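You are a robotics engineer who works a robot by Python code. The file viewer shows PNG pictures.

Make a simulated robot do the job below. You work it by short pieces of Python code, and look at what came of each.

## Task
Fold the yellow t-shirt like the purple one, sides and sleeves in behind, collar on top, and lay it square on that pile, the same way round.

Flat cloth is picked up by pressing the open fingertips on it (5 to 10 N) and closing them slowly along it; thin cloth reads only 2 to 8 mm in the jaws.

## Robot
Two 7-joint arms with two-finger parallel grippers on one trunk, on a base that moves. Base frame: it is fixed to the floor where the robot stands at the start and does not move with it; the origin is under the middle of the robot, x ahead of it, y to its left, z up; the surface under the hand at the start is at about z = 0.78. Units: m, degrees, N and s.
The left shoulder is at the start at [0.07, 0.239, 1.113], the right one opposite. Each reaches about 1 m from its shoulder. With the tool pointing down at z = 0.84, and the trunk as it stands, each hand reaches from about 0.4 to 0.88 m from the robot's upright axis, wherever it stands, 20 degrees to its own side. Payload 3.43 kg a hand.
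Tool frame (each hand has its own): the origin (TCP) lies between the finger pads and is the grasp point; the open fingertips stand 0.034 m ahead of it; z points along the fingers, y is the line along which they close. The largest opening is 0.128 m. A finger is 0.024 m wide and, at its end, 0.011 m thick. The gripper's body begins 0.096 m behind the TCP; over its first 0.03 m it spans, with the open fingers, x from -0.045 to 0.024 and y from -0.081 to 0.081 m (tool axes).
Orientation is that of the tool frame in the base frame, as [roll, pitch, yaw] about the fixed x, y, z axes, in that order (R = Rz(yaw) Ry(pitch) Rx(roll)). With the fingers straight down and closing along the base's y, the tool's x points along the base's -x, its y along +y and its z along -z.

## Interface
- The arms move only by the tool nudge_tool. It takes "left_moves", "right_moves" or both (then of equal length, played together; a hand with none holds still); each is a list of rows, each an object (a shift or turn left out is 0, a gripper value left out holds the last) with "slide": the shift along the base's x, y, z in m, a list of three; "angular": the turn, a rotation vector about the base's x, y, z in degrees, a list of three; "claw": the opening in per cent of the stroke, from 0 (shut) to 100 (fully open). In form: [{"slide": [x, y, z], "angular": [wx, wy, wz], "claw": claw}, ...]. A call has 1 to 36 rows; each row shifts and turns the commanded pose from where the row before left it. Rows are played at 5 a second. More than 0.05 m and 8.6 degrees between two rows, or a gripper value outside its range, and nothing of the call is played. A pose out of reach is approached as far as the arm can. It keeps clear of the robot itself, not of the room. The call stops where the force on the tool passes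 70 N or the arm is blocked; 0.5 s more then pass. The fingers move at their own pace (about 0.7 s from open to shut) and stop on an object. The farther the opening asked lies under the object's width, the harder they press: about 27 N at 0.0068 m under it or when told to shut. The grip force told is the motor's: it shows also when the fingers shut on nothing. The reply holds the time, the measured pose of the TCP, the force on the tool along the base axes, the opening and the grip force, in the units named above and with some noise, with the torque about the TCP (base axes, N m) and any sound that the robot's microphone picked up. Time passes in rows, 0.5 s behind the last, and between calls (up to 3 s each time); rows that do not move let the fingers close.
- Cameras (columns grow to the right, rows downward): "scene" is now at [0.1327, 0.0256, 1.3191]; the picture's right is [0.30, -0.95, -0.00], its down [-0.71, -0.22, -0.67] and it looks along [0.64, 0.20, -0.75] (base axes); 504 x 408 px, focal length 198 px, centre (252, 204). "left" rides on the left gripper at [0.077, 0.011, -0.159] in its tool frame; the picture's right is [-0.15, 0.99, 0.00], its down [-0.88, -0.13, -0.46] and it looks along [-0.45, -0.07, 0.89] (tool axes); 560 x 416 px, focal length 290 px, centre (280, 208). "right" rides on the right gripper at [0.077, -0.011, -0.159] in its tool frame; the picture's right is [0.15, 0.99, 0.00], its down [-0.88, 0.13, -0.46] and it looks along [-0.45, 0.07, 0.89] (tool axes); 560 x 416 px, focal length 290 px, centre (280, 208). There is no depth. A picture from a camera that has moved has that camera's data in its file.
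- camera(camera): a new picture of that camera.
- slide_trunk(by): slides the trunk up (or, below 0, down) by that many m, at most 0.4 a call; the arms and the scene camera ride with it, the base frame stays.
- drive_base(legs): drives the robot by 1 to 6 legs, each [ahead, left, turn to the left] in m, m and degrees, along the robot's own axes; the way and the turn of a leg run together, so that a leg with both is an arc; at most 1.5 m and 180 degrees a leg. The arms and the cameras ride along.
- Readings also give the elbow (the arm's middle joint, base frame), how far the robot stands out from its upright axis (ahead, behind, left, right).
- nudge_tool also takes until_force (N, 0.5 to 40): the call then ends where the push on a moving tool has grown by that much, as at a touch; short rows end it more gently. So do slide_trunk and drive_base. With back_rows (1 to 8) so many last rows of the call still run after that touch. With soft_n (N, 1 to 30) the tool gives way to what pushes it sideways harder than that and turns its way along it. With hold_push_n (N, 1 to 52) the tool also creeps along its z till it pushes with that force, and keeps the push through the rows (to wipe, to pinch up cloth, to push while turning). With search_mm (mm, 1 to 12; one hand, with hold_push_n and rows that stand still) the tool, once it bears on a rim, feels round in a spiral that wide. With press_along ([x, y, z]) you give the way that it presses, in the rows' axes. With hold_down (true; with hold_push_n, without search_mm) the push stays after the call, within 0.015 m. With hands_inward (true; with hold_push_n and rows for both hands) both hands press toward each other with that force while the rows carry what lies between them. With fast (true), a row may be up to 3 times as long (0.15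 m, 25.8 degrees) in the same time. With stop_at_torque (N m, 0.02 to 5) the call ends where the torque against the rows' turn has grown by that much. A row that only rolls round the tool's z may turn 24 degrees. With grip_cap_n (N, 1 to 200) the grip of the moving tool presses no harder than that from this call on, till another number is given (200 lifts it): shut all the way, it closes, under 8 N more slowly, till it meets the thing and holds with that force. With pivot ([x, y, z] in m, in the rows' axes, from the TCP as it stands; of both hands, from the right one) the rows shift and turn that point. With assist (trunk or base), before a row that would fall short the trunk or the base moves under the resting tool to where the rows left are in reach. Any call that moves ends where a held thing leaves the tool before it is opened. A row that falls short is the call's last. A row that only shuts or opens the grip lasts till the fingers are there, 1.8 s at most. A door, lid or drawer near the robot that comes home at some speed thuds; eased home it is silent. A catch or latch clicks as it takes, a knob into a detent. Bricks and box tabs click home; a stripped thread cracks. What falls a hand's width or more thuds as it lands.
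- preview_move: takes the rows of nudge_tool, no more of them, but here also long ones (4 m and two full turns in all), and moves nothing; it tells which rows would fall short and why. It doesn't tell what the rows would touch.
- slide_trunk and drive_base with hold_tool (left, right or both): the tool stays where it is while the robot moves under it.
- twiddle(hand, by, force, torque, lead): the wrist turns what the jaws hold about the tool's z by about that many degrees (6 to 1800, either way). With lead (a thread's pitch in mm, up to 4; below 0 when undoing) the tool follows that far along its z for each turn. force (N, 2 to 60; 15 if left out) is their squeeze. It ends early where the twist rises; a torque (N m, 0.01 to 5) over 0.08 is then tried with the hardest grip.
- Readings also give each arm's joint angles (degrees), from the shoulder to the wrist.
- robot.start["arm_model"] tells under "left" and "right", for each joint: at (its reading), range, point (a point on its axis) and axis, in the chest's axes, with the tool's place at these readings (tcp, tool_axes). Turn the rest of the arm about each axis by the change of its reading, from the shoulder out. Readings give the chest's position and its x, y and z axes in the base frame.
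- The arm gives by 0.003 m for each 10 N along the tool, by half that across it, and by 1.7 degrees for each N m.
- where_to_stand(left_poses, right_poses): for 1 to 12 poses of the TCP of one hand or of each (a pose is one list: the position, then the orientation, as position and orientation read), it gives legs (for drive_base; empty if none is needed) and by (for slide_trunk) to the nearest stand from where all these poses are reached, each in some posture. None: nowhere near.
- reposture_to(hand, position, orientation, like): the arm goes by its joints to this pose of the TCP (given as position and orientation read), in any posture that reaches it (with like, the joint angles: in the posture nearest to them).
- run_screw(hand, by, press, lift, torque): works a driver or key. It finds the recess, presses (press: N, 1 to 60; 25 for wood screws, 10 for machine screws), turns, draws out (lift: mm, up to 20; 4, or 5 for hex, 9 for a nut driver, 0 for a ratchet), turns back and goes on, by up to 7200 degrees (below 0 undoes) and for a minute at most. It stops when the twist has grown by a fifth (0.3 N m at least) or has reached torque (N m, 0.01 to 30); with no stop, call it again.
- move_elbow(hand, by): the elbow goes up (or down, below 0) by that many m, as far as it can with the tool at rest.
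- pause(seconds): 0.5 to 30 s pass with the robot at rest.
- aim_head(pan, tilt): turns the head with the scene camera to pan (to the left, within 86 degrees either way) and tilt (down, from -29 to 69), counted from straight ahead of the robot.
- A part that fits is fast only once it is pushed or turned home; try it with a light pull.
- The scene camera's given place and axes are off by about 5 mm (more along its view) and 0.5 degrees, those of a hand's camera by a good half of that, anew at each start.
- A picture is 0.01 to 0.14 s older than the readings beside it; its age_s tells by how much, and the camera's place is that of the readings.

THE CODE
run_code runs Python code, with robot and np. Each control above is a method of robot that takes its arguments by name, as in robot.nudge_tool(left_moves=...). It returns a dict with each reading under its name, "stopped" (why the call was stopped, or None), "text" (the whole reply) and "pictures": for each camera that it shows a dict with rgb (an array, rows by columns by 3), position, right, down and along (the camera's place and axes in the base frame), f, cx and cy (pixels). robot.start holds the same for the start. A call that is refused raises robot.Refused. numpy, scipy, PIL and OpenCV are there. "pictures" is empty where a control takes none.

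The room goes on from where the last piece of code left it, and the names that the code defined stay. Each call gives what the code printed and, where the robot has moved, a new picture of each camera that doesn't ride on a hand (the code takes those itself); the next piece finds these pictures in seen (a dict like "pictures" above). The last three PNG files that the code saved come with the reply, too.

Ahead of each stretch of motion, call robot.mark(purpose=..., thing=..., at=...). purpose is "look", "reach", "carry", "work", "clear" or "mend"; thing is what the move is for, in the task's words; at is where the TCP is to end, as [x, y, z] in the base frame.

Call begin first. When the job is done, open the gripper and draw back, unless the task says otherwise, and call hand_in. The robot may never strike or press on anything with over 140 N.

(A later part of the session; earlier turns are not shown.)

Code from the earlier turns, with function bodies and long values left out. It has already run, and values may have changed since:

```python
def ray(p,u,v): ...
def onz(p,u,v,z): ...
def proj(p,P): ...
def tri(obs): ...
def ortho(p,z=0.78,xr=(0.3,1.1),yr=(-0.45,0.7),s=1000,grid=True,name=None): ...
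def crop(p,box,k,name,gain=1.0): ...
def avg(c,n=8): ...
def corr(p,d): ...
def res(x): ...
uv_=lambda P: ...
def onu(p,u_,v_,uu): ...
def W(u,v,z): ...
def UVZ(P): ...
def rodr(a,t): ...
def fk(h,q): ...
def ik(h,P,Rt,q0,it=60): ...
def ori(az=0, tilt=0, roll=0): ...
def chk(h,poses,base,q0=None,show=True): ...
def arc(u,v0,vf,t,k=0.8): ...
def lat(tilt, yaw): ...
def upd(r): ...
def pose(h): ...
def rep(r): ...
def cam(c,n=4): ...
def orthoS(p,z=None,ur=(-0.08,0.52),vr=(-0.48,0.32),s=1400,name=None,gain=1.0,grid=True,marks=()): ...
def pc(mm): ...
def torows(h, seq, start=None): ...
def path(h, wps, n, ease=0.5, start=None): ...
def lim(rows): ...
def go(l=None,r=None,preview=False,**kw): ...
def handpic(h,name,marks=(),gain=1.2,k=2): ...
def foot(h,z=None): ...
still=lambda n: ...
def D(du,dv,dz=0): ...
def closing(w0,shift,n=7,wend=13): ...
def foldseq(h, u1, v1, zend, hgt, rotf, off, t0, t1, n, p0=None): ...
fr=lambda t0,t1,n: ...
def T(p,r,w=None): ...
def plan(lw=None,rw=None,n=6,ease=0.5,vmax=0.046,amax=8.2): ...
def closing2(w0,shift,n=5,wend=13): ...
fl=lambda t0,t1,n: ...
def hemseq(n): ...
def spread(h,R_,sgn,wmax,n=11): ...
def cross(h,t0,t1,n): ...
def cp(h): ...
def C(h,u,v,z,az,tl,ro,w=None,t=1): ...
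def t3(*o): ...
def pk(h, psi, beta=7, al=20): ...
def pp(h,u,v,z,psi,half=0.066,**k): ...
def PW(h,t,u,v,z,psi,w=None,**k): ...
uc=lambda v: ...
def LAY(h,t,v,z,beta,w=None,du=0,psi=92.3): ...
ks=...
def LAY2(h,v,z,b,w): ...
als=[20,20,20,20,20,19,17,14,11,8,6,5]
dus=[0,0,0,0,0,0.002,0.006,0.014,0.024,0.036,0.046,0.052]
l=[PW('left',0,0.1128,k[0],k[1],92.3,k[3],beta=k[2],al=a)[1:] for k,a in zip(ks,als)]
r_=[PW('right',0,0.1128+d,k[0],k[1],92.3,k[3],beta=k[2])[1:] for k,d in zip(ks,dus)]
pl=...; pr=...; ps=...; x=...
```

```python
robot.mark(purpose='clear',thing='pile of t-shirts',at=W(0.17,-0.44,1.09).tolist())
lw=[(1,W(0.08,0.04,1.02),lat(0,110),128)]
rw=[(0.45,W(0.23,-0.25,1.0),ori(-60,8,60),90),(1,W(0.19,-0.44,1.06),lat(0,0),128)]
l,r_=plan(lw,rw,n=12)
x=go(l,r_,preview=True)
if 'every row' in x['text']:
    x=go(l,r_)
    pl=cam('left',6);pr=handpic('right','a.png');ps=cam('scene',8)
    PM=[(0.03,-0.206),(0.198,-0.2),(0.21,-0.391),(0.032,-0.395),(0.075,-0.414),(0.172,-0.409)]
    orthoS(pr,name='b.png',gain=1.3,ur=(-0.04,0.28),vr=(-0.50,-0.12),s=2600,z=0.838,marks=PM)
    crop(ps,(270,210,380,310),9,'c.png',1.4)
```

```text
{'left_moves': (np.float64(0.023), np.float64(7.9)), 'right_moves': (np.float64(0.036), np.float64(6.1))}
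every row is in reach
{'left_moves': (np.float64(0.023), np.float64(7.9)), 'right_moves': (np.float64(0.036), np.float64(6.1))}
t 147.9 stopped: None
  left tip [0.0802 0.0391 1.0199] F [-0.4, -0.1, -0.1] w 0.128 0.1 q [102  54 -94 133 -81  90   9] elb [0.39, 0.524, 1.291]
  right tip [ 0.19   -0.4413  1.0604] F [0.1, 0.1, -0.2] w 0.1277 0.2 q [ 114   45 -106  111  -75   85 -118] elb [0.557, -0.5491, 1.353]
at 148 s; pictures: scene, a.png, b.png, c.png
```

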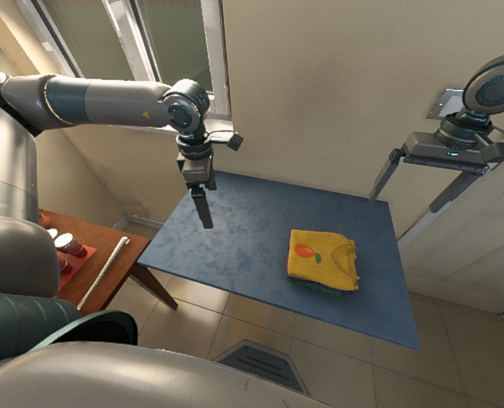

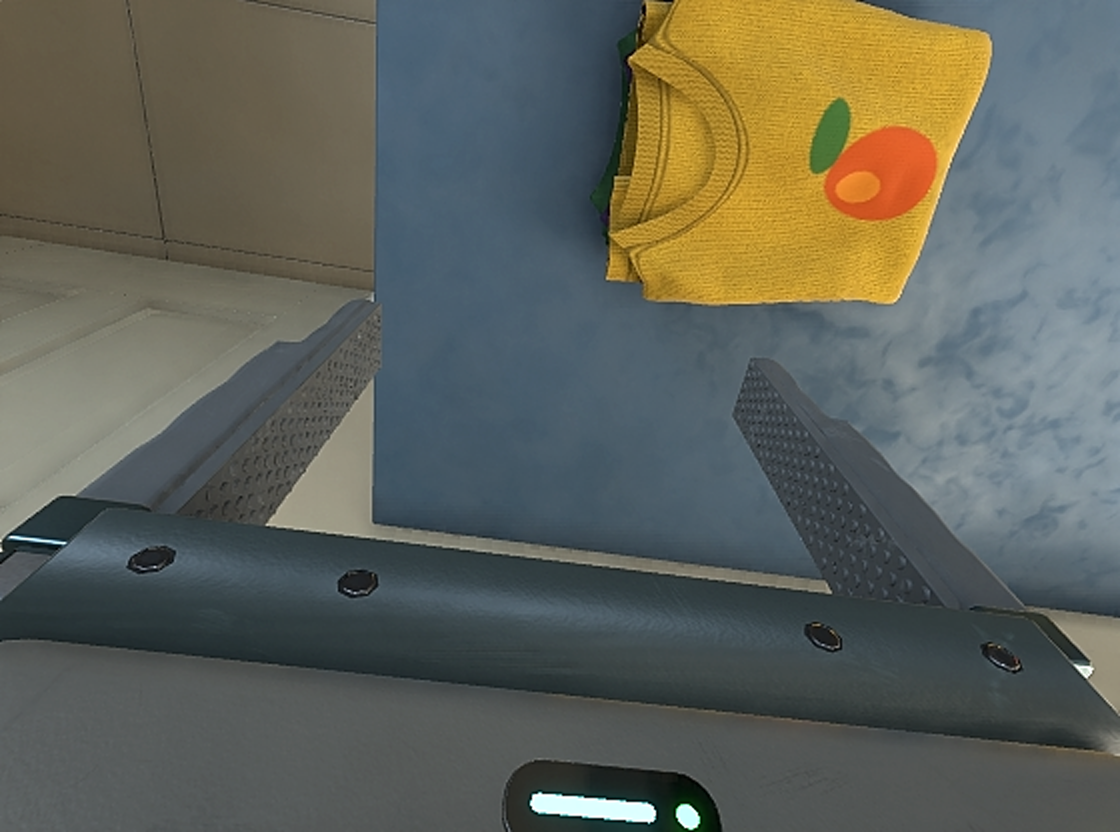

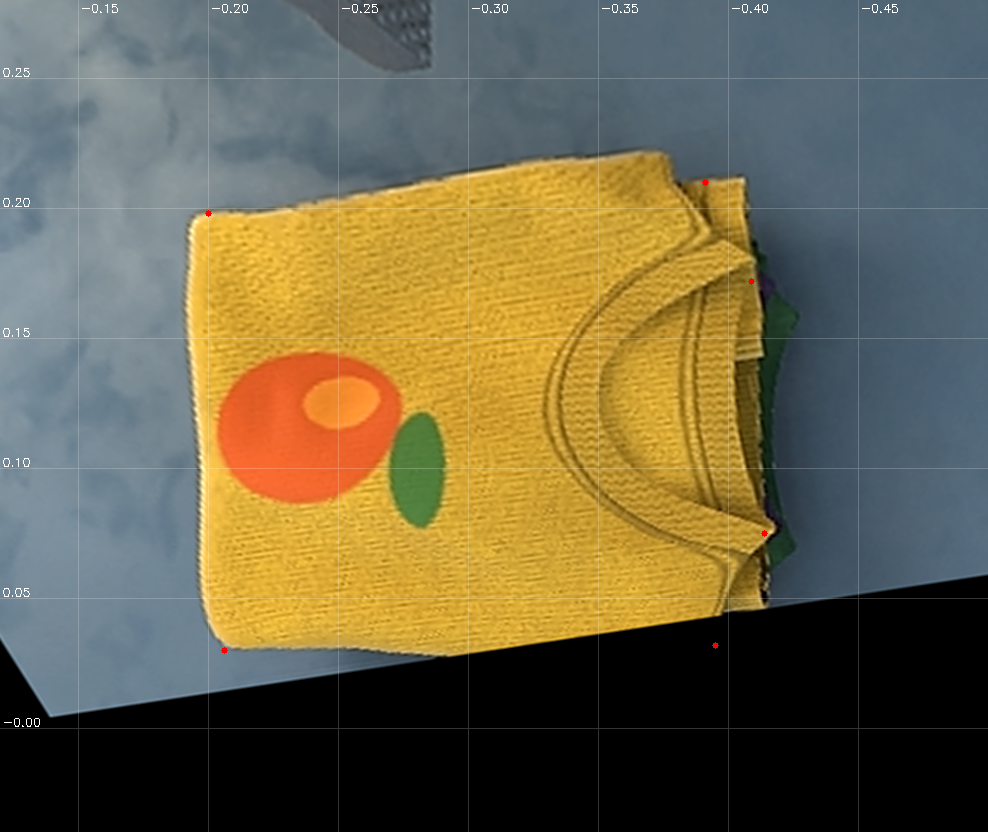

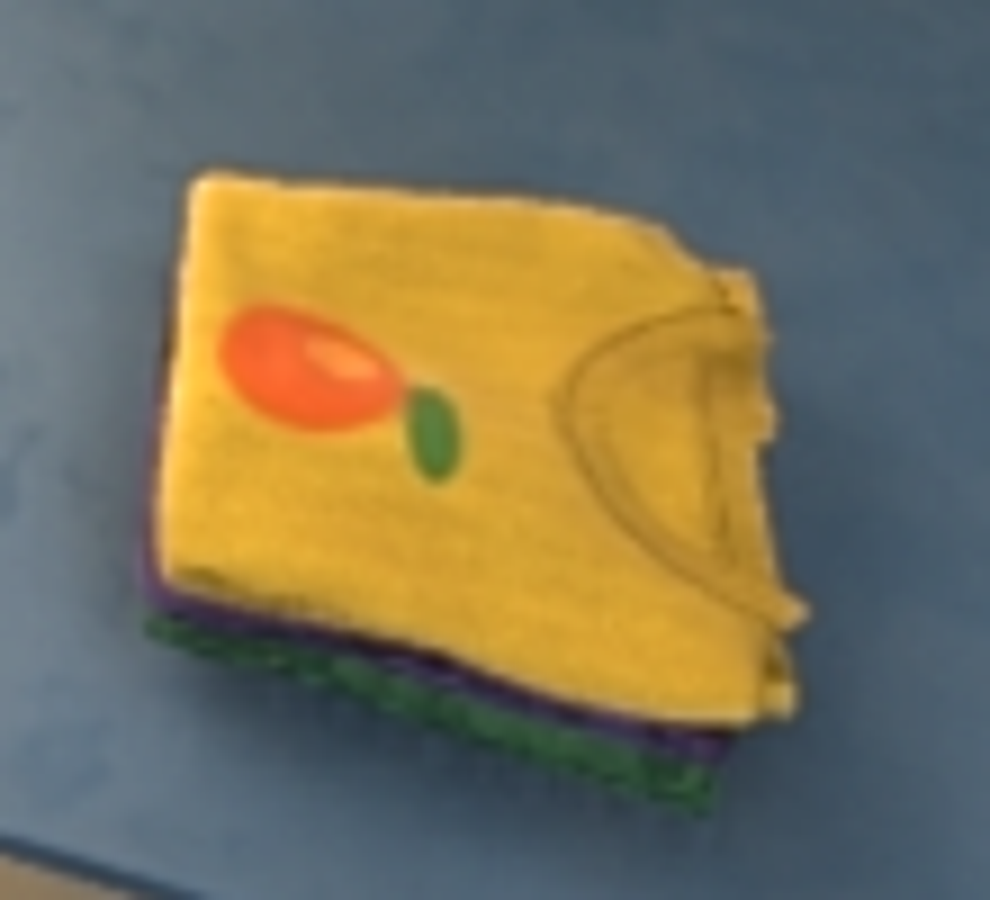

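Request:
hand_in()

```text
Handed in.
```

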